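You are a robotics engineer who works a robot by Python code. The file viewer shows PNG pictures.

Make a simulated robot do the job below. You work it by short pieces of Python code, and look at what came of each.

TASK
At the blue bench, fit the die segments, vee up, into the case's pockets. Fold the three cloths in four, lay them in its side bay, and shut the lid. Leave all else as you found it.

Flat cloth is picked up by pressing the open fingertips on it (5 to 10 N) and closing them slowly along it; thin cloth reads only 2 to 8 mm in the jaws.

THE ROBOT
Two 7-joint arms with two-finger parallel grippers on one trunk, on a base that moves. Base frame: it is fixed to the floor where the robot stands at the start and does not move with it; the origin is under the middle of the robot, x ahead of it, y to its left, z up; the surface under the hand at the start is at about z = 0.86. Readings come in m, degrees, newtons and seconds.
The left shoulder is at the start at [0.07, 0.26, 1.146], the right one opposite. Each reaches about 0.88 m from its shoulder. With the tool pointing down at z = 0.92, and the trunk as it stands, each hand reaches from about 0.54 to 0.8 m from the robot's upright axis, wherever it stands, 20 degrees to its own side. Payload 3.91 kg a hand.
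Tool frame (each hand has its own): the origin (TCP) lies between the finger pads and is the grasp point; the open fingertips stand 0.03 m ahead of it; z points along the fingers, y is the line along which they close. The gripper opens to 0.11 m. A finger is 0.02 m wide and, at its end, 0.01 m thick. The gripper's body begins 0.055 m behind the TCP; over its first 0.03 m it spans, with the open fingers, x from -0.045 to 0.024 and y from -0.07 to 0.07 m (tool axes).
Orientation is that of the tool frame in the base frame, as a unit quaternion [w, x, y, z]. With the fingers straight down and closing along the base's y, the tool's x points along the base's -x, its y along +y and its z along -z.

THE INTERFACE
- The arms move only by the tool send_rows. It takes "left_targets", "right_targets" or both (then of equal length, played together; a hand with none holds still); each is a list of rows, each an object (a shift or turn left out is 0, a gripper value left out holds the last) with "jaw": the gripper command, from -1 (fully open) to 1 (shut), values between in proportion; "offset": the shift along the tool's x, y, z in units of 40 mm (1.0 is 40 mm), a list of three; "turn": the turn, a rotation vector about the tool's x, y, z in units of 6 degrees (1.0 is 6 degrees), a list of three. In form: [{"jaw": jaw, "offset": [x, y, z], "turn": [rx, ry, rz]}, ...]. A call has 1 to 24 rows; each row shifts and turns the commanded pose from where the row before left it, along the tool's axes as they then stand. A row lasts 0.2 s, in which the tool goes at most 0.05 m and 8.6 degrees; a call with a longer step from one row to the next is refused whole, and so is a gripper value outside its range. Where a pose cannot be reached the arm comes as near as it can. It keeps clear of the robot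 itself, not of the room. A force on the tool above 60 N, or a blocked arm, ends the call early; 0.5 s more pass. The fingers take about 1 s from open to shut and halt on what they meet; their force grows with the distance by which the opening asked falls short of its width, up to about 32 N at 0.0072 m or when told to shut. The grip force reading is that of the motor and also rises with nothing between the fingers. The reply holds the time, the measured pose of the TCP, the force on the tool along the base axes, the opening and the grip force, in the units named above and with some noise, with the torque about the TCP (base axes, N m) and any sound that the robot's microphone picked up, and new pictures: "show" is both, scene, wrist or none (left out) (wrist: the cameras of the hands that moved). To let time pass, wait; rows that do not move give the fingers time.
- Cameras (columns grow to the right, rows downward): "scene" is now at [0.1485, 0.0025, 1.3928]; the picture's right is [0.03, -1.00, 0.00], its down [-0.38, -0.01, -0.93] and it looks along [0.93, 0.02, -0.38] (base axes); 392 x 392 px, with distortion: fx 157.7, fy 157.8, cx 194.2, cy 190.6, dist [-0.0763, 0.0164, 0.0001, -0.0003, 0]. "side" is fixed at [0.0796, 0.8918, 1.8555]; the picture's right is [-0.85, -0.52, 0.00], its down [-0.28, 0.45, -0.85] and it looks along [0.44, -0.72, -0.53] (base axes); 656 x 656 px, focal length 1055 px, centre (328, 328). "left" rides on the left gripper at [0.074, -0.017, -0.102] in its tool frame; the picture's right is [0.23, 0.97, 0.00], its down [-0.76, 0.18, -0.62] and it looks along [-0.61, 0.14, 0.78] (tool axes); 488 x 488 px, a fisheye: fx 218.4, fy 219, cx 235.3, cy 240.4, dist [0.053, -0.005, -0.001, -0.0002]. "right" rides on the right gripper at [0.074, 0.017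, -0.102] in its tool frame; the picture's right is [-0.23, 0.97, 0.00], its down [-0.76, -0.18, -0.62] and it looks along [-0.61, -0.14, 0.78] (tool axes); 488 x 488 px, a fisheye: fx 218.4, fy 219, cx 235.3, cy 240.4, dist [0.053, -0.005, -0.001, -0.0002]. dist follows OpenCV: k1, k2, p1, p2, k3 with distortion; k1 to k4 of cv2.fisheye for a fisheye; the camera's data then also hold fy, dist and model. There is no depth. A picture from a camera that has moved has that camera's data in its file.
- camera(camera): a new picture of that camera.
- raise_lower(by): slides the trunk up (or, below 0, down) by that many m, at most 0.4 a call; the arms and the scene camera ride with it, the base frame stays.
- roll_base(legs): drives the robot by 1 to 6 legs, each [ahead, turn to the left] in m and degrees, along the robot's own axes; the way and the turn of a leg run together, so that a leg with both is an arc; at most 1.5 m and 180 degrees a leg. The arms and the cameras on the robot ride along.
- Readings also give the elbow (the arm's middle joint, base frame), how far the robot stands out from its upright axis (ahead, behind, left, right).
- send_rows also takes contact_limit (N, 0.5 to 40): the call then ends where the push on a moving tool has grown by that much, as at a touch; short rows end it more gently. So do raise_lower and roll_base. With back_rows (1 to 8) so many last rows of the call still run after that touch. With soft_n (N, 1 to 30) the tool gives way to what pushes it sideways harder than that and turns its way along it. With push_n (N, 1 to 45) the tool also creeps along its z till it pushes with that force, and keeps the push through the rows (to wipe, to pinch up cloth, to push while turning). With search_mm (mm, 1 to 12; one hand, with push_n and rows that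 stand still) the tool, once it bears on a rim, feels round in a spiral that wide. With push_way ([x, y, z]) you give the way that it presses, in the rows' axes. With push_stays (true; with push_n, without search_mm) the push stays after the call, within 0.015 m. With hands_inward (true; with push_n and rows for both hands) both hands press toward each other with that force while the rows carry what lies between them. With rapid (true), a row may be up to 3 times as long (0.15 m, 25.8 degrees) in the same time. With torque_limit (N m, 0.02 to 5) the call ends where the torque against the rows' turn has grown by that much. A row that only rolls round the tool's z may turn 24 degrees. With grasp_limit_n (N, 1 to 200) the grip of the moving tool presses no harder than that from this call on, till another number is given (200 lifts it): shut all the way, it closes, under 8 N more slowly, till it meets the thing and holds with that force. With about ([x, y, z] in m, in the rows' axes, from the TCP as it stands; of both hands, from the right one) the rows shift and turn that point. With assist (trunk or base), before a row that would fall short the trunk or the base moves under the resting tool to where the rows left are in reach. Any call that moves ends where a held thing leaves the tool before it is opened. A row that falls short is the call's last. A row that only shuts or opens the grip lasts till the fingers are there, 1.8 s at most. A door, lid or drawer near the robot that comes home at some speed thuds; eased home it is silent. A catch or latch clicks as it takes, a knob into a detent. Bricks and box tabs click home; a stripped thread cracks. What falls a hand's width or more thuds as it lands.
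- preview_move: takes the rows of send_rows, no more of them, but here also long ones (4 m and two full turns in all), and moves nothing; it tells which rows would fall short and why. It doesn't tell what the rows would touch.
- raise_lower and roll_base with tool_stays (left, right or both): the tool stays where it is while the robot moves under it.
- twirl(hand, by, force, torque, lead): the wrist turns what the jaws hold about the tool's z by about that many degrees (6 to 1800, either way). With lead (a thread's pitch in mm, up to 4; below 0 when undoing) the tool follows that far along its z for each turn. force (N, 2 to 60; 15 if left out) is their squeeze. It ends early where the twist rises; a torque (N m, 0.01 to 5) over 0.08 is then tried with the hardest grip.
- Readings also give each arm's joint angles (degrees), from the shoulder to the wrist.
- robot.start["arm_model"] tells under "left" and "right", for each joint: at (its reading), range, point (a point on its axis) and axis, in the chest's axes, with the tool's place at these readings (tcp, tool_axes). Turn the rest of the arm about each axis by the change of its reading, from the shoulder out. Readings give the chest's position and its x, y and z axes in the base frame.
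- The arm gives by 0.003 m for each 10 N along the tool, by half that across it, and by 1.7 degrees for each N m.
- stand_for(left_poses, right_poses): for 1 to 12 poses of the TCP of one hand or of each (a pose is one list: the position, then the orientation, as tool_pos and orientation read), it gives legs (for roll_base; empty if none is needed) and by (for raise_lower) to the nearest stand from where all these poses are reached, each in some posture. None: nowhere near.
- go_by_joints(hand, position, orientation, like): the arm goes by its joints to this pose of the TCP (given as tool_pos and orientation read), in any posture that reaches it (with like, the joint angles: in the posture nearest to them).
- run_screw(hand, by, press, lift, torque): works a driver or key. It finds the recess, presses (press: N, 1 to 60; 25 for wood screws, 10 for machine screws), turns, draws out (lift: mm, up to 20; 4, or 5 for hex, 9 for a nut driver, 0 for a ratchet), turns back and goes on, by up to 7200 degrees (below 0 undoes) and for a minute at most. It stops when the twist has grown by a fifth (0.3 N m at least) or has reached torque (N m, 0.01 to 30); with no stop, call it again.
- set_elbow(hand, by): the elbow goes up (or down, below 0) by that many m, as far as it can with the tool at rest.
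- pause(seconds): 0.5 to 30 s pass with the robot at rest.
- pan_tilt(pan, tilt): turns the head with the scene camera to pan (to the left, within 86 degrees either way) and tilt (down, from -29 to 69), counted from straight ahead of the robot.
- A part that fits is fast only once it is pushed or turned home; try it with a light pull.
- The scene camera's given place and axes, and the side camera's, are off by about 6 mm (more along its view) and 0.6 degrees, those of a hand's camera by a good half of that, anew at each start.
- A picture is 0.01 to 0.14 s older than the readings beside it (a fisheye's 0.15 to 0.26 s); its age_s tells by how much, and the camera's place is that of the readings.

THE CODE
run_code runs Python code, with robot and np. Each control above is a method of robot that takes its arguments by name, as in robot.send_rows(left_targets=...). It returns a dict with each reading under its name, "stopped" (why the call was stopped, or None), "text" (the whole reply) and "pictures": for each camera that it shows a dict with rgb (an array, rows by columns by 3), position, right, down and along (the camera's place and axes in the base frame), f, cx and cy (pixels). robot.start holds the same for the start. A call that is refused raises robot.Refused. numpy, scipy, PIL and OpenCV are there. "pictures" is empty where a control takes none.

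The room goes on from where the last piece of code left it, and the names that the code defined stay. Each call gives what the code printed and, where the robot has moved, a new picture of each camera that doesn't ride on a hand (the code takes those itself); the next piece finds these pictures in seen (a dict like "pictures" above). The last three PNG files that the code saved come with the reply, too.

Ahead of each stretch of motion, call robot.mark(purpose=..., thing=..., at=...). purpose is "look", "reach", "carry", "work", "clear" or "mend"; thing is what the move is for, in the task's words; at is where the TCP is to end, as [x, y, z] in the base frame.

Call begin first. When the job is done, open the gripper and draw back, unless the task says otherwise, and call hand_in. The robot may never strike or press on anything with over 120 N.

Request:
begin()

```text
The code runs in /workdir/runs/start0.
clock: 0.0
left_tool_pos: [0.5775, 0.2591, 1.2018]
left_orientation: [0.0, 0.0, 1.0, 0.0]
left_contact_force: [0.0, 0.0, 0.0]
left_ft_torque: [0.0, 0.0, 0.0]
left_gripper_width: 0.11
left_finger_force: 0.1
left_joint angles: [141.1, 10.0, -142.2, 67.2, -80.3, 60.0, 127.8]
left_elbow: [0.325, 0.307, 1.423]
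right_tool_pos: [0.3569, -0.1475, 1.2018]
right_orientation: [0.001, 0.001, 1.0, 0.001]
right_contact_force: [0.0, 0.0, 0.0]
right_ft_torque: [0.0, 0.0, 0.0]
right_gripper_width: 0.11
right_finger_force: 0.1
right_joint angles: [142.7, 24.6, -90.5, 119.1, -83.6, 52.2, -172.5]
right_elbow: [0.286, -0.39, 1.43]
trunk travel left (down, up): [-0.656, 0.284]
robot x, y, heading: [-0.0006, -0.0005, 0.3]
stands out: [0.63, 0.28, 0.39, 0.45]
chest position: [0.0002, 0.0, 1.1461]
chest axes: [[1.0, 0.0, -0.0002], [0.0, 1.0, 0.0], [0.0002, 0.0, 1.0]]
head pan, tilt: [1.5, 22.0]
at 0 s; pictures: scene, side
```

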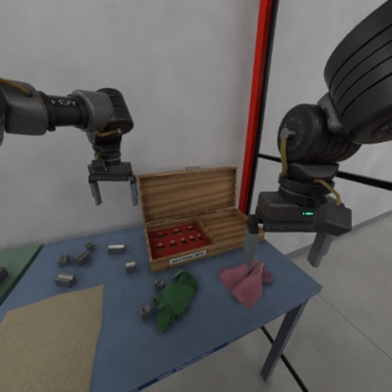

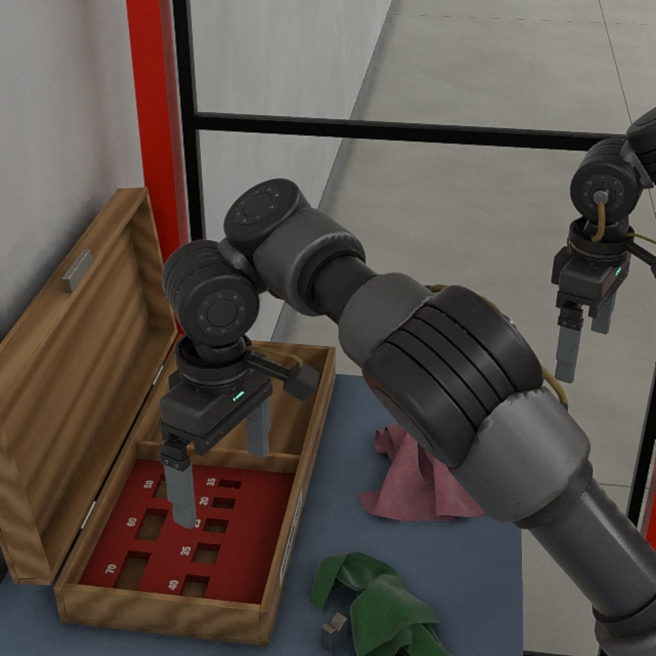

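```python
from PIL import Image
import cv2, json
print(robot.start.keys())
print(robot.start['text'] if 'text' in robot.start else '')
print(robot.start['arm_model'])
def save(p,name,s=2,crop=None):
    im=p['rgb']
    if crop: im=im[crop[1]:crop[3],crop[0]:crop[2]]
    Image.fromarray(im).resize((int(im.shape[1]*s),int(im.shape[0]*s)),Image.LANCZOS).save(name+'.png')
P={}
for c in ['scene','left','right']:
    r=robot.camera(camera=c); P[c]=r['pictures'][c]
    print({k:v for k,v in P[c].items() if k!='rgb'})
save(P['scene'],'scene',3); save(P['left'],'left',2); save(P['right'],'right',2)
```

```text
dict_keys(['stopped', 'text', 'clock', 'left_tool_pos', 'left_orientation', 'left_contact_force', 'left_ft_torque', 'left_gripper_width', 'left_finger_force', 'left_joint angles', 'left_elbow', 'right_tool_pos', 'right_orientation', 'right_contact_force', 'right_ft_torque', 'right_gripper_width', 'right_finger_force', 'right_joint angles', 'right_elbow', 'trunk travel left (down, up)', 'robot x, y, heading', 'stands out', 'chest position', 'chest axes', 'head pan, tilt', 'pictures', 'arm_model'])
clock: 0.0
left_tool_pos: [0.5775, 0.2591, 1.2018]
left_orientation: [0.0, 0.0, 1.0, 0.0]
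left_contact_force: [0.0, 0.0, 0.0]
left_ft_torque: [0.0, 0.0, 0.0]
left_gripper_width: 0.11
left_finger_force: 0.1
left_joint angles: [141.1, 10.0, -142.2, 67.2, -80.3, 60.0, 127.8]
left_elbow: [0.325, 0.307, 1.423]
right_tool_pos: [0.3569, -0.1475, 1.2018]
right_orientation: [0.001, 0.001, 1.0, 0.001]
right_contact_force: [0.0, 0.0, 0.0]
right_ft_torque: [0.0, 0.0, 0.0]
right_gripper_width: 0.11
right_finger_force: 0.1
right_joint angles: [142.7, 24.6, -90.5, 119.1, -83.6, 52.2, -172.5]
right_elbow: [0.286, -0.39, 1.43]
trunk travel left (down, up): [-0.656, 0.284]
robot x, y, heading: [-0.0006, -0.0005, 0.3]
stands out: [0.63, 0.28, 0.39, 0.45]
chest position: [0.0002, 0.0, 1.1461]
chest axes: [[1.0, 0.0, -0.0002], [0.0, 1.0, 0.0], [0.0002, 0.0, 1.0]]
head pan, tilt: [1.5, 22.0]
{'left': {'at': [141.09, 10.04, -142.16, 67.22, -80.31, 60.03, 127.82], 'range': [[-66.0, 170.0], [-23.0, 147.0], [-147.0, 147.0], [2.0, 144.0], [-84.0, 84.0], [-115.0, 115.0], [-172.0, 172.0]], 'point': [[0.0698, 0.1878, 0.0001], [0.0698, 0.2601, 0.0001], [0.14, 0.2799, 0.0871], [0.3249, 0.3074, 0.2773], [0.5359, 0.206, 0.2847], [0.5771, 0.2591, 0.246], [0.5771, 0.2591, 0.191]], 'axis': [[0.0, -1.0, 0.0], [-0.7782, 0.0, 0.628], [-0.6184, -0.1743, -0.7663], [0.3909, 0.7777, -0.4923], [-0.3062, -0.3946, -0.8664], [-0.7898, 0.6133, -0.0002], [-0.0003, 0.0, 1.0]], 'slides': [False, False, False, False, False, False, False], 'tcp': [0.5771, 0.2591, 0.056], 'tool_axes': [[-1.0, 0.0002, -0.0003], [0.0002, 1.0, 0.0], [0.0003, 0.0, -1.0]]}, 'right': {'at': [142.73, 24.64, -90.46, 119.07, -83.63, 52.16, -172.45], 'range': [[-66.0, 170.0], [-23.0, 147.0], [-147.0, 147.0], [2.0, 144.0], [-84.0, 84.0], [-115.0, 115.0], [-172.0, 172.0]], 'point': [[0.0698, -0.1878, 0.0001], [0.0698, -0.2602, 0.0001], [0.1323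, -0.3075, 0.0822], [0.286, -0.3897, 0.284], [0.2953, -0.156, 0.2933], [0.3561, -0.148, 0.2458], [0.3562, -0.1478, 0.1908]], 'axis': [[0.0, -1.0, 0.0], [0.7959, 0.0, -0.6054], [0.5503, -0.417, 0.7234], [-0.7939, 0.0073, 0.608], [0.6067, 0.0772, 0.7912], [-0.129, 0.9916, 0.0022], [0.0021, 0.0025, -1.0]], 'slides': [False, False, False, False, False, False, False], 'tcp': [0.3565, -0.1475, 0.0558], 'tool_axes': [[-1.0, 0.0024, -0.0021], [0.0024, 1.0, 0.0025], [0.0021, 0.0025, -1.0]]}}
{'position': array([0.1485, 0.0025, 1.3928]), 'right': array([ 0.0255, -0.9997,  0.    ]), 'down': array([-0.3754, -0.0096, -0.9268]), 'along': array([ 0.9265,  0.0236, -0.3756]), 'f': 157.7, 'cx': 194.2, 'cy': 190.6, 'fy': 157.8, 'dist': array([-0.0763,  0.0164,  0.0001, -0.0003,  0.    ]), 'model': 'radial', 'age_s': 0.097}
{'position': array([0.5036, 0.2413, 1.3043]), 'right': array([-0.2273,  0.9738, -0.0017]), 'down': array([0.7609, 0.1788, 0.6238]), 'along': array([ 0.6078,  0.1406, -0.7816]), 'f': 218.4, 'cx': 235.3, 'cy': 240.4, 'fy': 219.0, 'dist': array([ 0.053 , -0.005 , -0.001 , -0.0002]), 'model': 'fisheye', 'age_s': 0.156}
{'position': array([ 0.2822, -0.1309,  1.3036]), 'right': array([0.229 , 0.9734, 0.0018]), 'down': array([ 0.7593, -0.1797,  0.6254]), 'along': array([ 0.6091, -0.1419, -0.7803]), 'f': 218.4, 'cx': 235.3, 'cy': 240.4, 'fy': 219.0, 'dist': array([ 0.053 , -0.005 , -0.001 , -0.0002]), 'model': 'fisheye', 'age_s': 0.237}
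at 0 s; pictures: scene.png, left.png, right.png
```

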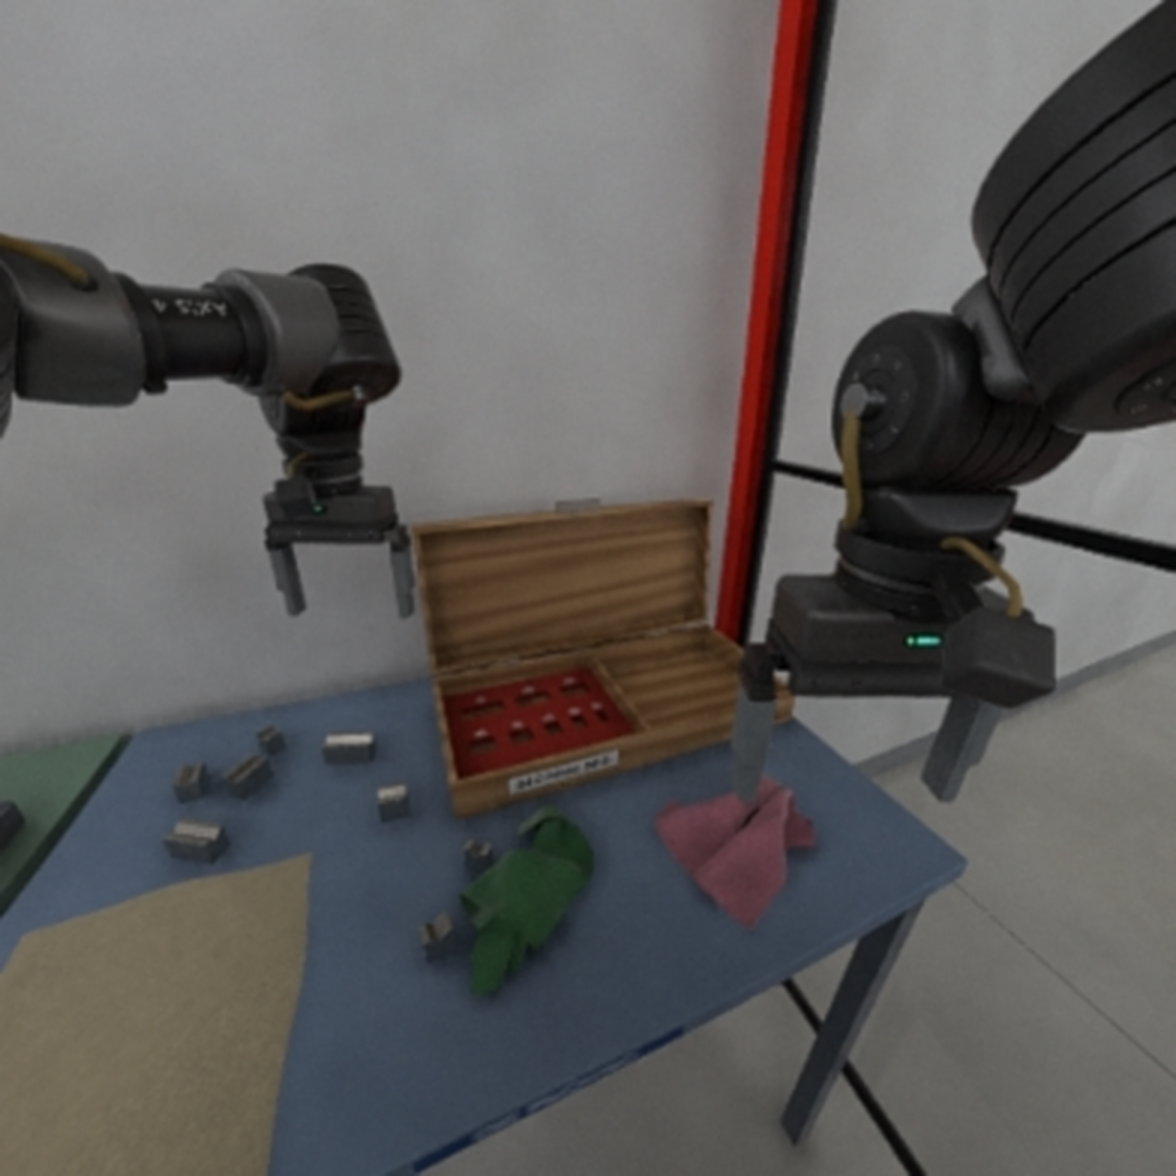

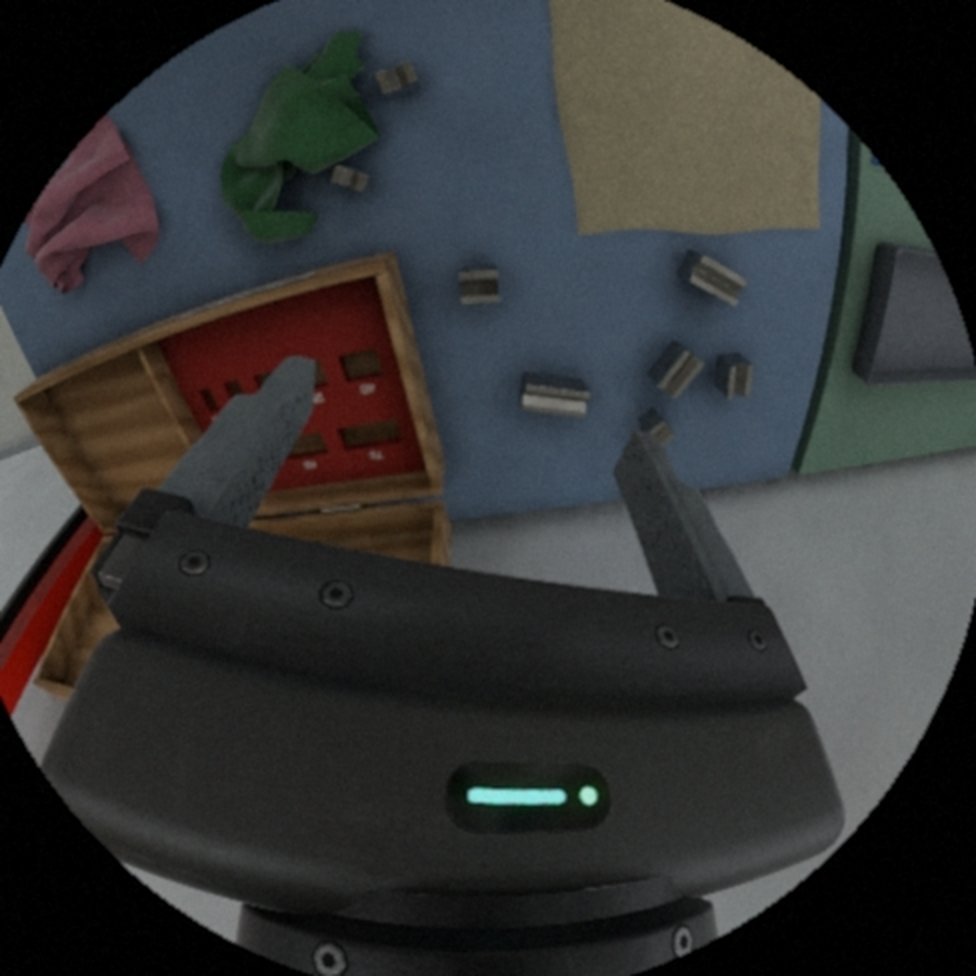

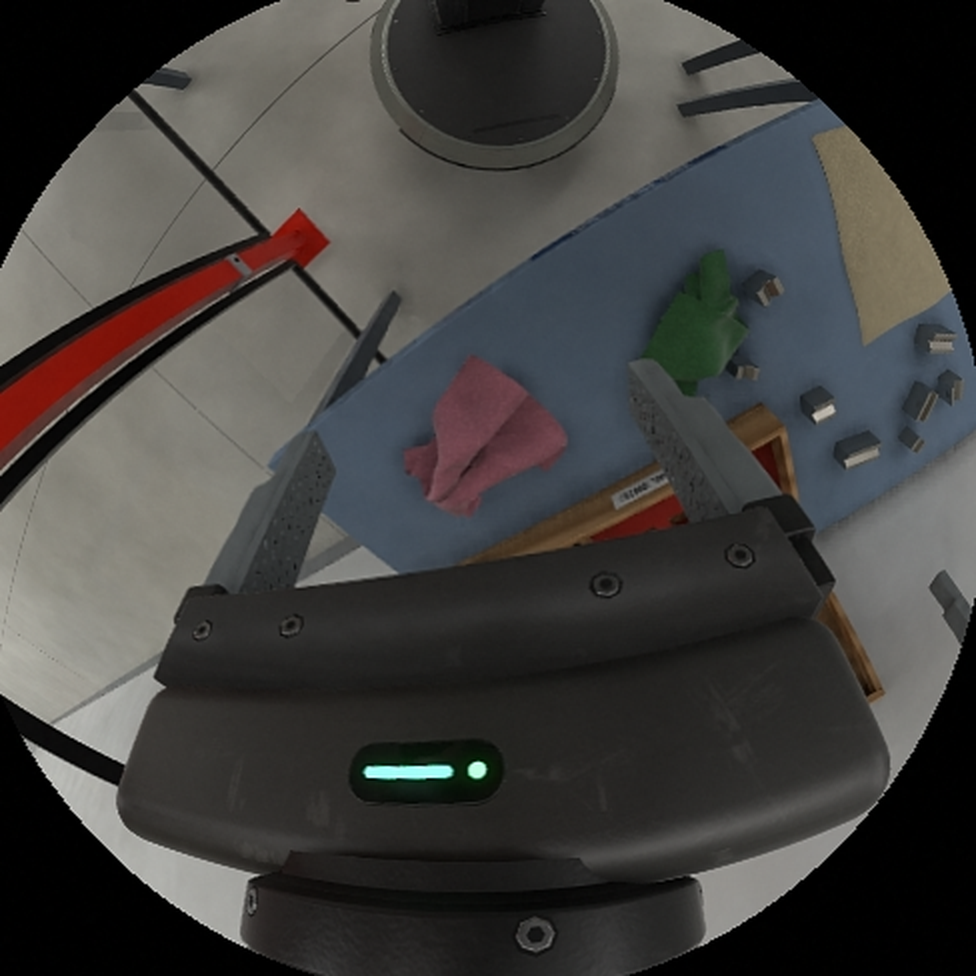

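```python
import os
from scipy.spatial.transform import Rotation as Rot, Slerp
from PIL import ImageDraw
def cam(c): return robot.camera(camera=c)['pictures'][c]
def proj(p,X):
    X=np.asarray(X,float); sh=X.shape[:-1]; X=X.reshape(-1,3)
    d=X-np.array(p['position'])
    x=d@np.array(p['right']); y=d@np.array(p['down']); z=d@np.array(p['along'])
    fx=p['f']; fy=p.get('fy',fx); m=p.get('model',None)
    if m=='fisheye':
        r=np.hypot(x,y)+1e-12; th=np.arctan2(r,z); k=p['dist']
        td=th*(1+k[0]*th**2+k[1]*th**4+k[2]*th**6+k[3]*th**8)
        u=fx*td*x/r+p['cx']; v=fy*td*y/r+p['cy']
        bad=th>1.35
    else:
        zz=np.where(z>1e-6,z,1e-6); a=x/zz; b=y/zz; r2=a*a+b*b
        bad=(z<=1e-6)|(r2>4.5)
        if m=='radial':
            k1,k2,p1,p2,k3=p['dist']; g=1+k1*r2+k2*r2**2+k3*r2**3
            a,b=a*g+2*p1*a*b+p2*(r2+2*a*a), b*g+p1*(r2+2*b*b)+2*p2*a*b
        u=fx*a+p['cx']; v=fy*b+p['cy']
    u=np.where(bad,-1e4,u); v=np.where(bad,-1e4,v)
    return np.stack([u,v],-1).reshape(sh+(2,))
def ray(p,uv):
    uv=np.asarray(uv,float); sh=uv.shape[:-1]; uv=uv.reshape(-1,2)
    fx=p['f']; fy=p.get('fy',fx); m=p.get('model',None)
    a=(uv[:,0]-p['cx'])/fx; b=(uv[:,1]-p['cy'])/fy
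    if m=='fisheye':
        td=np.hypot(a,b)+1e-12; th=td.copy(); k=p['dist']
        for i in range(20):
            th=td/(1+k[0]*th**2+k[1]*th**4+k[2]*th**6+k[3]*th**8)
        d=np.stack([np.sin(th)*a/td,np.sin(th)*b/td,np.cos(th)],-1)
    else:
        x,y=a.copy(),b.copy()
        if m=='radial':
            k1,k2,p1,p2,k3=p['dist']
            for i in range(40):
                r2=x*x+y*y; g=1+k1*r2+k2*r2**2+k3*r2**3
                x,y=(a-2*p1*x*y-p2*(r2+2*x*x))/g,(b-p1*(r2+2*y*y)-2*p2*x*y)/g
        d=np.stack([x,y,np.ones_like(x)],-1)
    M=np.array([p['right'],p['down'],p['along']])
    d=d@M; d/=np.linalg.norm(d,axis=1,keepdims=True)
    return d.reshape(sh+(3,))
def hit(p,uv,z):
    d=ray(p,uv); o=np.array(p['position']); t=(z-o[2])/d[...,2]
    return o+d*t[...,None]
def tri(obs):
    A=np.zeros((3,3)); b=np.zeros(3)
    for p,uv in obs:
        d=ray(p,uv); M=np.eye(3)-np.outer(d,d); A+=M; b+=M@np.array(p['position'])
    X=np.linalg.solve(A,b)
    return X,[np.round(proj(p,X)-np.array(uv),1) for p,uv in obs]
def ortho(p,z,x0,x1,y0,y1,res=0.001,name=None,grid=0.05,gain=1.0):
    # picture: up = +x, left = +y
    xs=np.arange(x1,x0,-res); ys=np.arange(y1,y0,-res)
    Y,X=np.meshgrid(ys,xs)
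    uv=proj(p,np.stack([X,Y,np.full_like(X,z)],-1)).astype(np.float32)
    im=cv2.remap(p['rgb'],uv[...,0],uv[...,1],cv2.INTER_CUBIC)
    im=np.clip(im.astype(float)*gain,0,255).astype(np.uint8)
    if name:
        I=Image.fromarray(im); D=ImageDraw.Draw(I,'RGBA')
        if grid:
            for x in np.arange(np.ceil(x0/grid)*grid,x1,grid):
                v=(x1-x)/res; D.line([(0,v),(I.size[0],v)],fill=(255,255,255,45)); D.text((2,v-11),'%.2f'%x,fill=(255,255,0,255))
            for y in np.arange(np.ceil(y0/grid)*grid,y1,grid):
                u=(y1-y)/res; D.line([(u,0),(u,I.size[1])],fill=(255,255,255,45)); D.text((u+2,2),'%.2f'%y,fill=(255,255,0,255))
        I.save(name+'.png')
    return im
def avgcam(c,n=6):
    ps=[cam(c) for i in range(n)]
    p=dict(ps[-1]); p['rgb']=np.mean([q['rgb'].astype(float) for q in ps],0).round().astype(np.uint8)
    return p
P0={c:avgcam(c) for c in ['scene','left','right','side']}
ortho(P0['left'],0.86,0.1,1.05,-0.45,0.8,0.001,'o_left',gain=1.4)
ortho(P0['right'],0.86,0.1,1.05,-0.45,0.8,0.001,'o_right',gain=1.4)
ortho(P0['scene'],0.86,0.1,1.05,-0.45,0.8,0.001,'o_scene',gain=1.4)
```

```text
at 0 s; pictures: o_left.png, o_right.png, o_scene.png
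```

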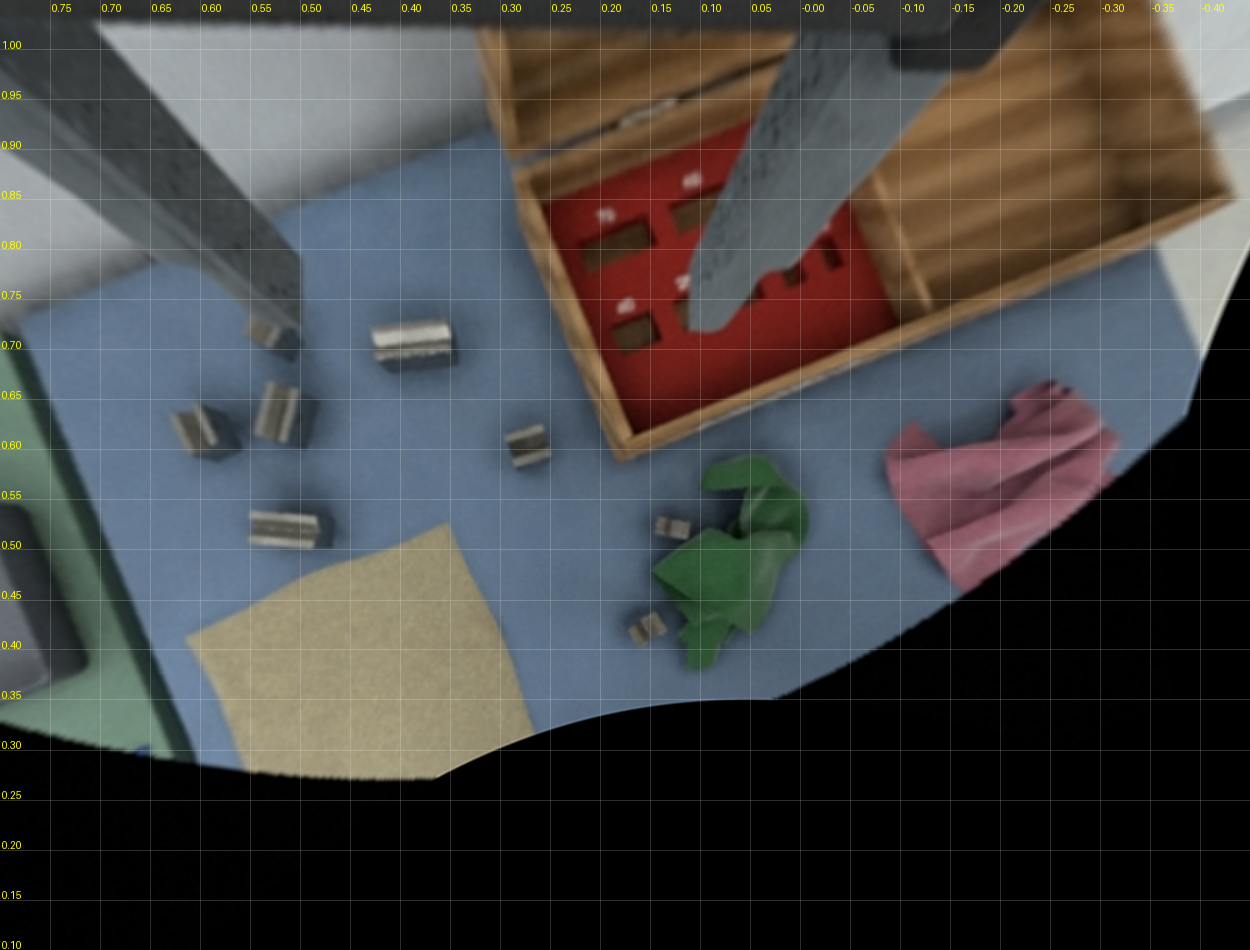

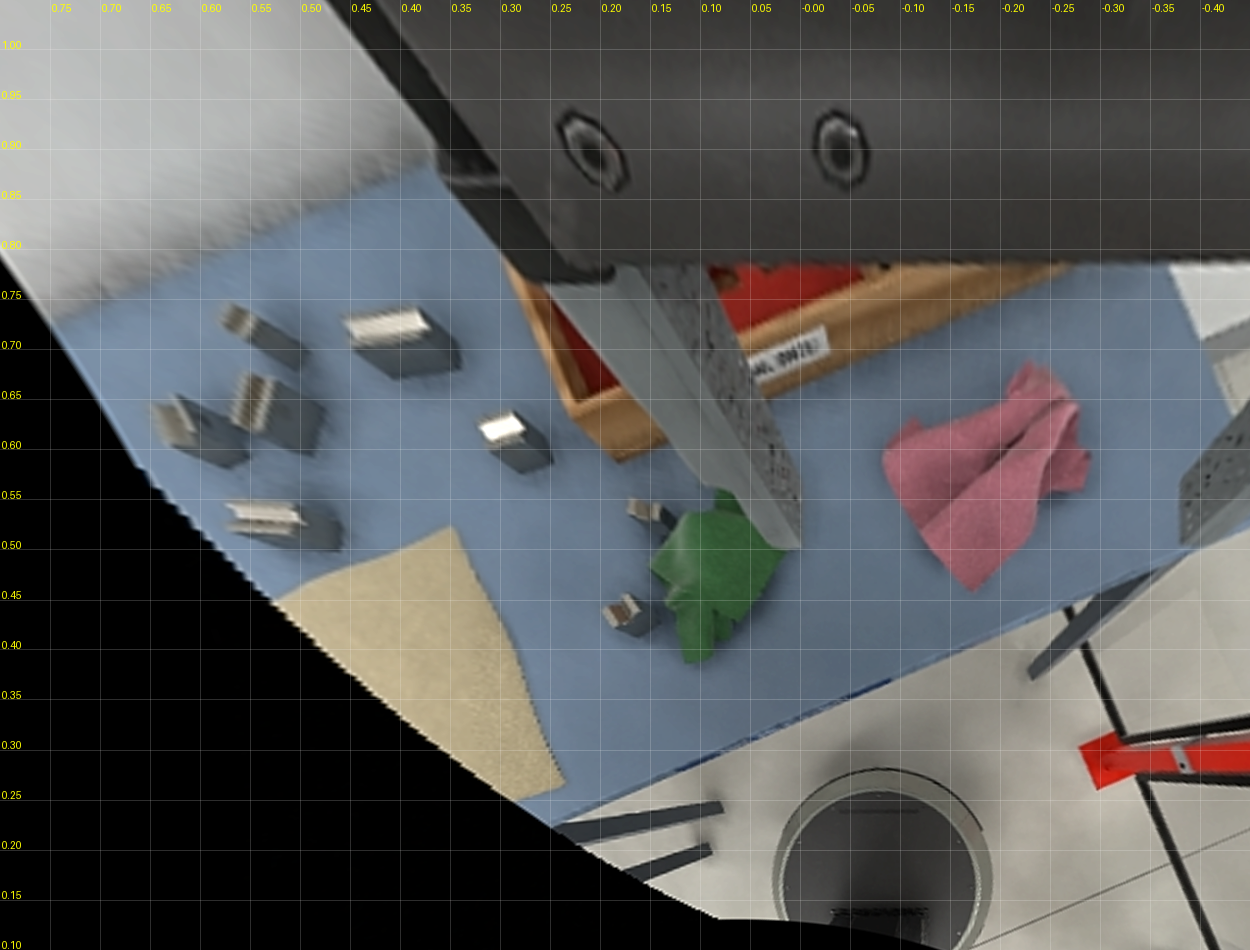

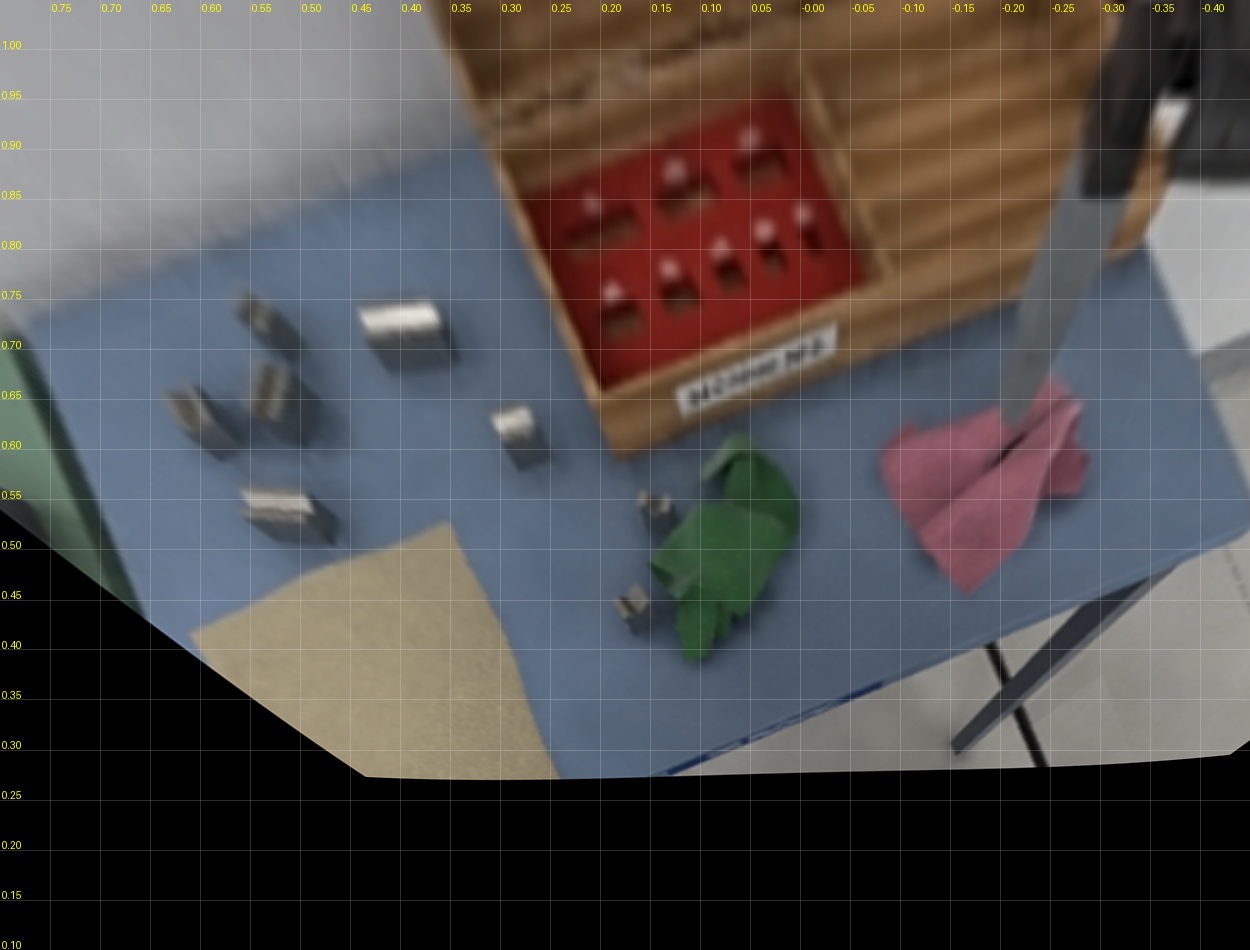

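```python
def zoom(p,box,s,name,gain=1.0,step=10,pts=None):
    x0,y0,x1,y1=box
    im=np.clip(p['rgb'][y0:y1,x0:x1].astype(float)*gain,0,255).astype(np.uint8)
    I=Image.fromarray(im).resize(((x1-x0)*s,(y1-y0)*s),Image.BICUBIC); D=ImageDraw.Draw(I,'RGBA')
    if step:
        for x in range((x0//step+1)*step,x1,step):
            u=(x-x0+0.5)*s; D.line([(u,0),(u,8)],fill=(255,255,0,255)); D.text((u+2,8),str(x),fill=(255,255,0,255))
        for y in range((y0//step+1)*step,y1,step):
            v=(y-y0+0.5)*s; D.line([(0,v),(8,v)],fill=(255,255,0,255)); D.text((10,v-5),str(y),fill=(255,255,0,255))
    if pts is not None:
        for q in pts:
            q=(np.asarray(q)-[x0,y0]+0.5)*s
            if q.ndim==1: D.ellipse([q[0]-2,q[1]-2,q[0]+2,q[1]+2],fill=(0,255,255,255))
            else: D.line([tuple(a) for a in q],fill=(0,255,255,200))
    I.save(name+'.png')
zoom(P0['side'],(30,320,370,656),4,'z1',1.5,20)
zoom(P0['left'],(215,110,395,240),7,'z2',1.6)
zoom(P0['right'],(350,120,488,250),9,'z3',1.5)
```

```text
at 0 s; pictures: z1.png, z2.png, z3.png
```

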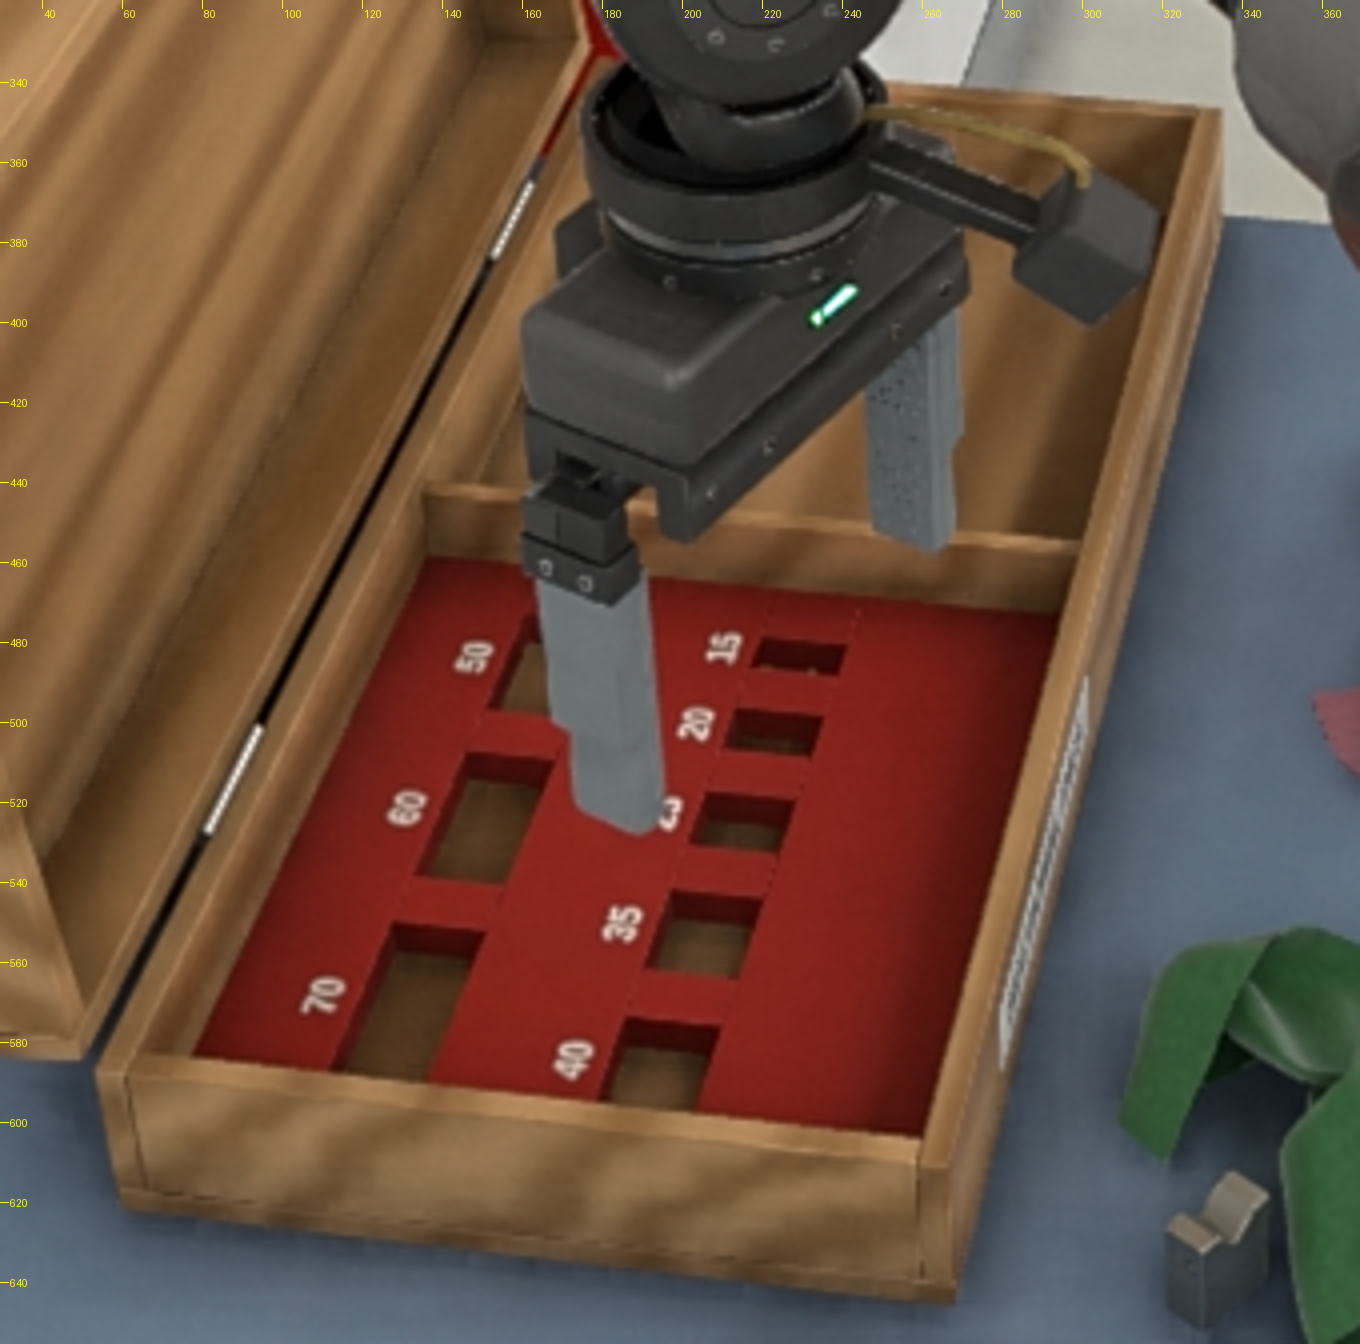

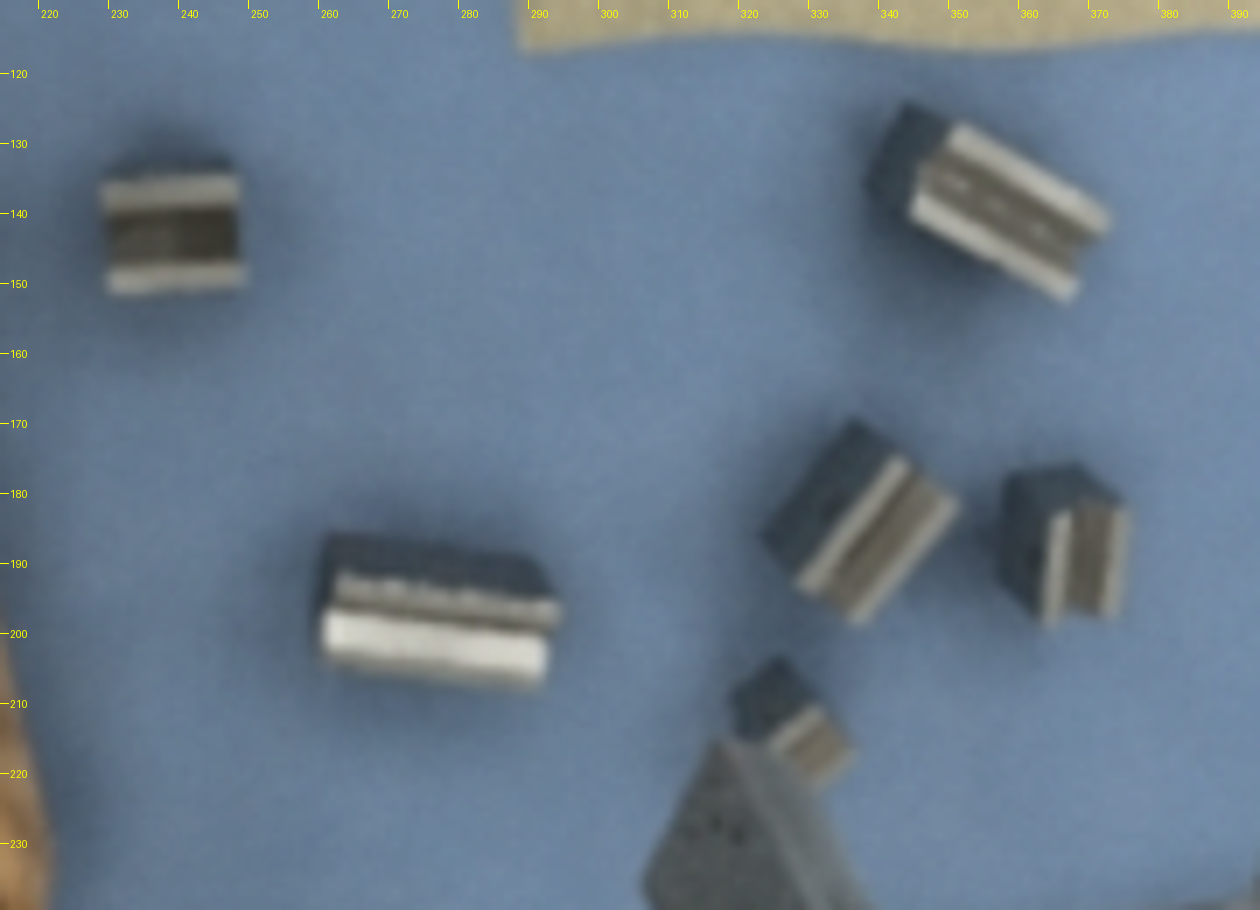

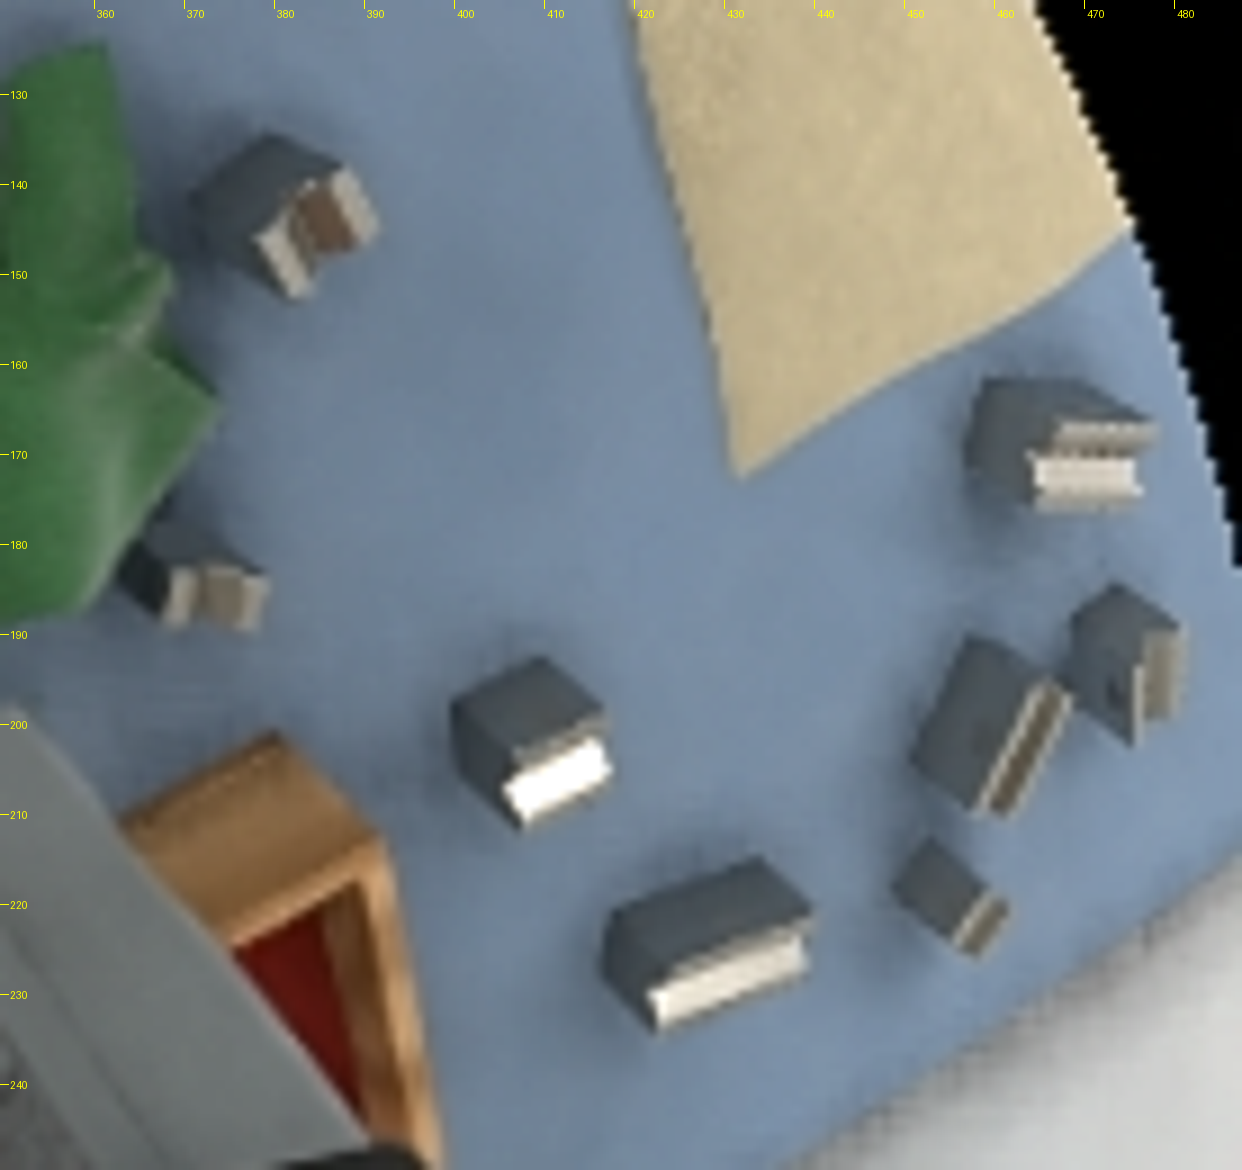

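```python
def Z(uv,box,s): return (uv[0]/s+box[0]-0.5, uv[1]/s+box[1]-0.5)
bs=(30,320); bl=(215,110); br=(350,120)
L,R_,S,C=P0['left'],P0['right'],P0['side'],P0['scene']
print('cloth corner',tri([(L,Z((520,52),bl,7)),(R_,Z((740,480),br,9))]))
print('case top FL',tri([(S,Z((948,1166),bs,4)),(R_,Z((385,836),br,9))]))
print('case bot FL',tri([(S,Z((955,1303),bs,4)),(R_,Z((275,730),br,9))]))
print('60 top',tri([(L,Z((962,121),bl,7)),(R_,Z((1060,422),br,9))]))
print('60 bot',tri([(L,Z((905,100),bl,7)),(R_,Z((985,378),br,9))]))
print('35 top',tri([(L,Z((106,297),bl,7)),(R_,Z((522,830),br,9))]))
print('70 top',tri([(L,Z((321,657),bl,7)),(R_,Z((657,1035),br,9))]))
print('70 bot',tri([(L,Z((328,533),bl,7)),(R_,Z((612,910),br,9))]))
zoom(L,(0,110,235,290),6,'z1',1.6)
zoom(L,(90,0,230,130),8,'z2',1.6)
zoom(S,(290,400,530,656),5,'z3',1.5,20)
```

```text
cloth corner (array([0.52778445, 0.35394579, 0.85589625]), [array([ 0.2, -0.1]), array([-0.1,  0.1])])
case top FL (array([0.59231488, 0.18565261, 0.91711172]), [array([2.3, 2.7]), array([0.1, 1.7])])
case bot FL (array([0.59278173, 0.18457945, 0.85805332]), [array([2.2, 2.4]), array([0.1, 1.5])])
60 top (array([0.50186876, 0.47359357, 0.88545658]), [array([-0.4,  0.3]), array([ 0.2, -0.2])])
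60 bot (array([0.50220199, 0.47215633, 0.85159853]), [array([-0.1,  0.1]), array([ 0., -0.])])
35 top (array([0.61680699, 0.25751834, 0.89129505]), [array([ 0.8, -0.8]), array([-0.4,  0.7])])
70 top (array([0.71134432, 0.34505592, 0.89289585]), [array([ 0.4, -0.4]), array([-0.2,  0.4])])
70 bot (array([0.68617124, 0.34377492, 0.85554128]), [array([ 0.4, -0.4]), array([-0.2,  0.4])])
at 0 s; pictures: z1.png, z2.png, z3.png
```

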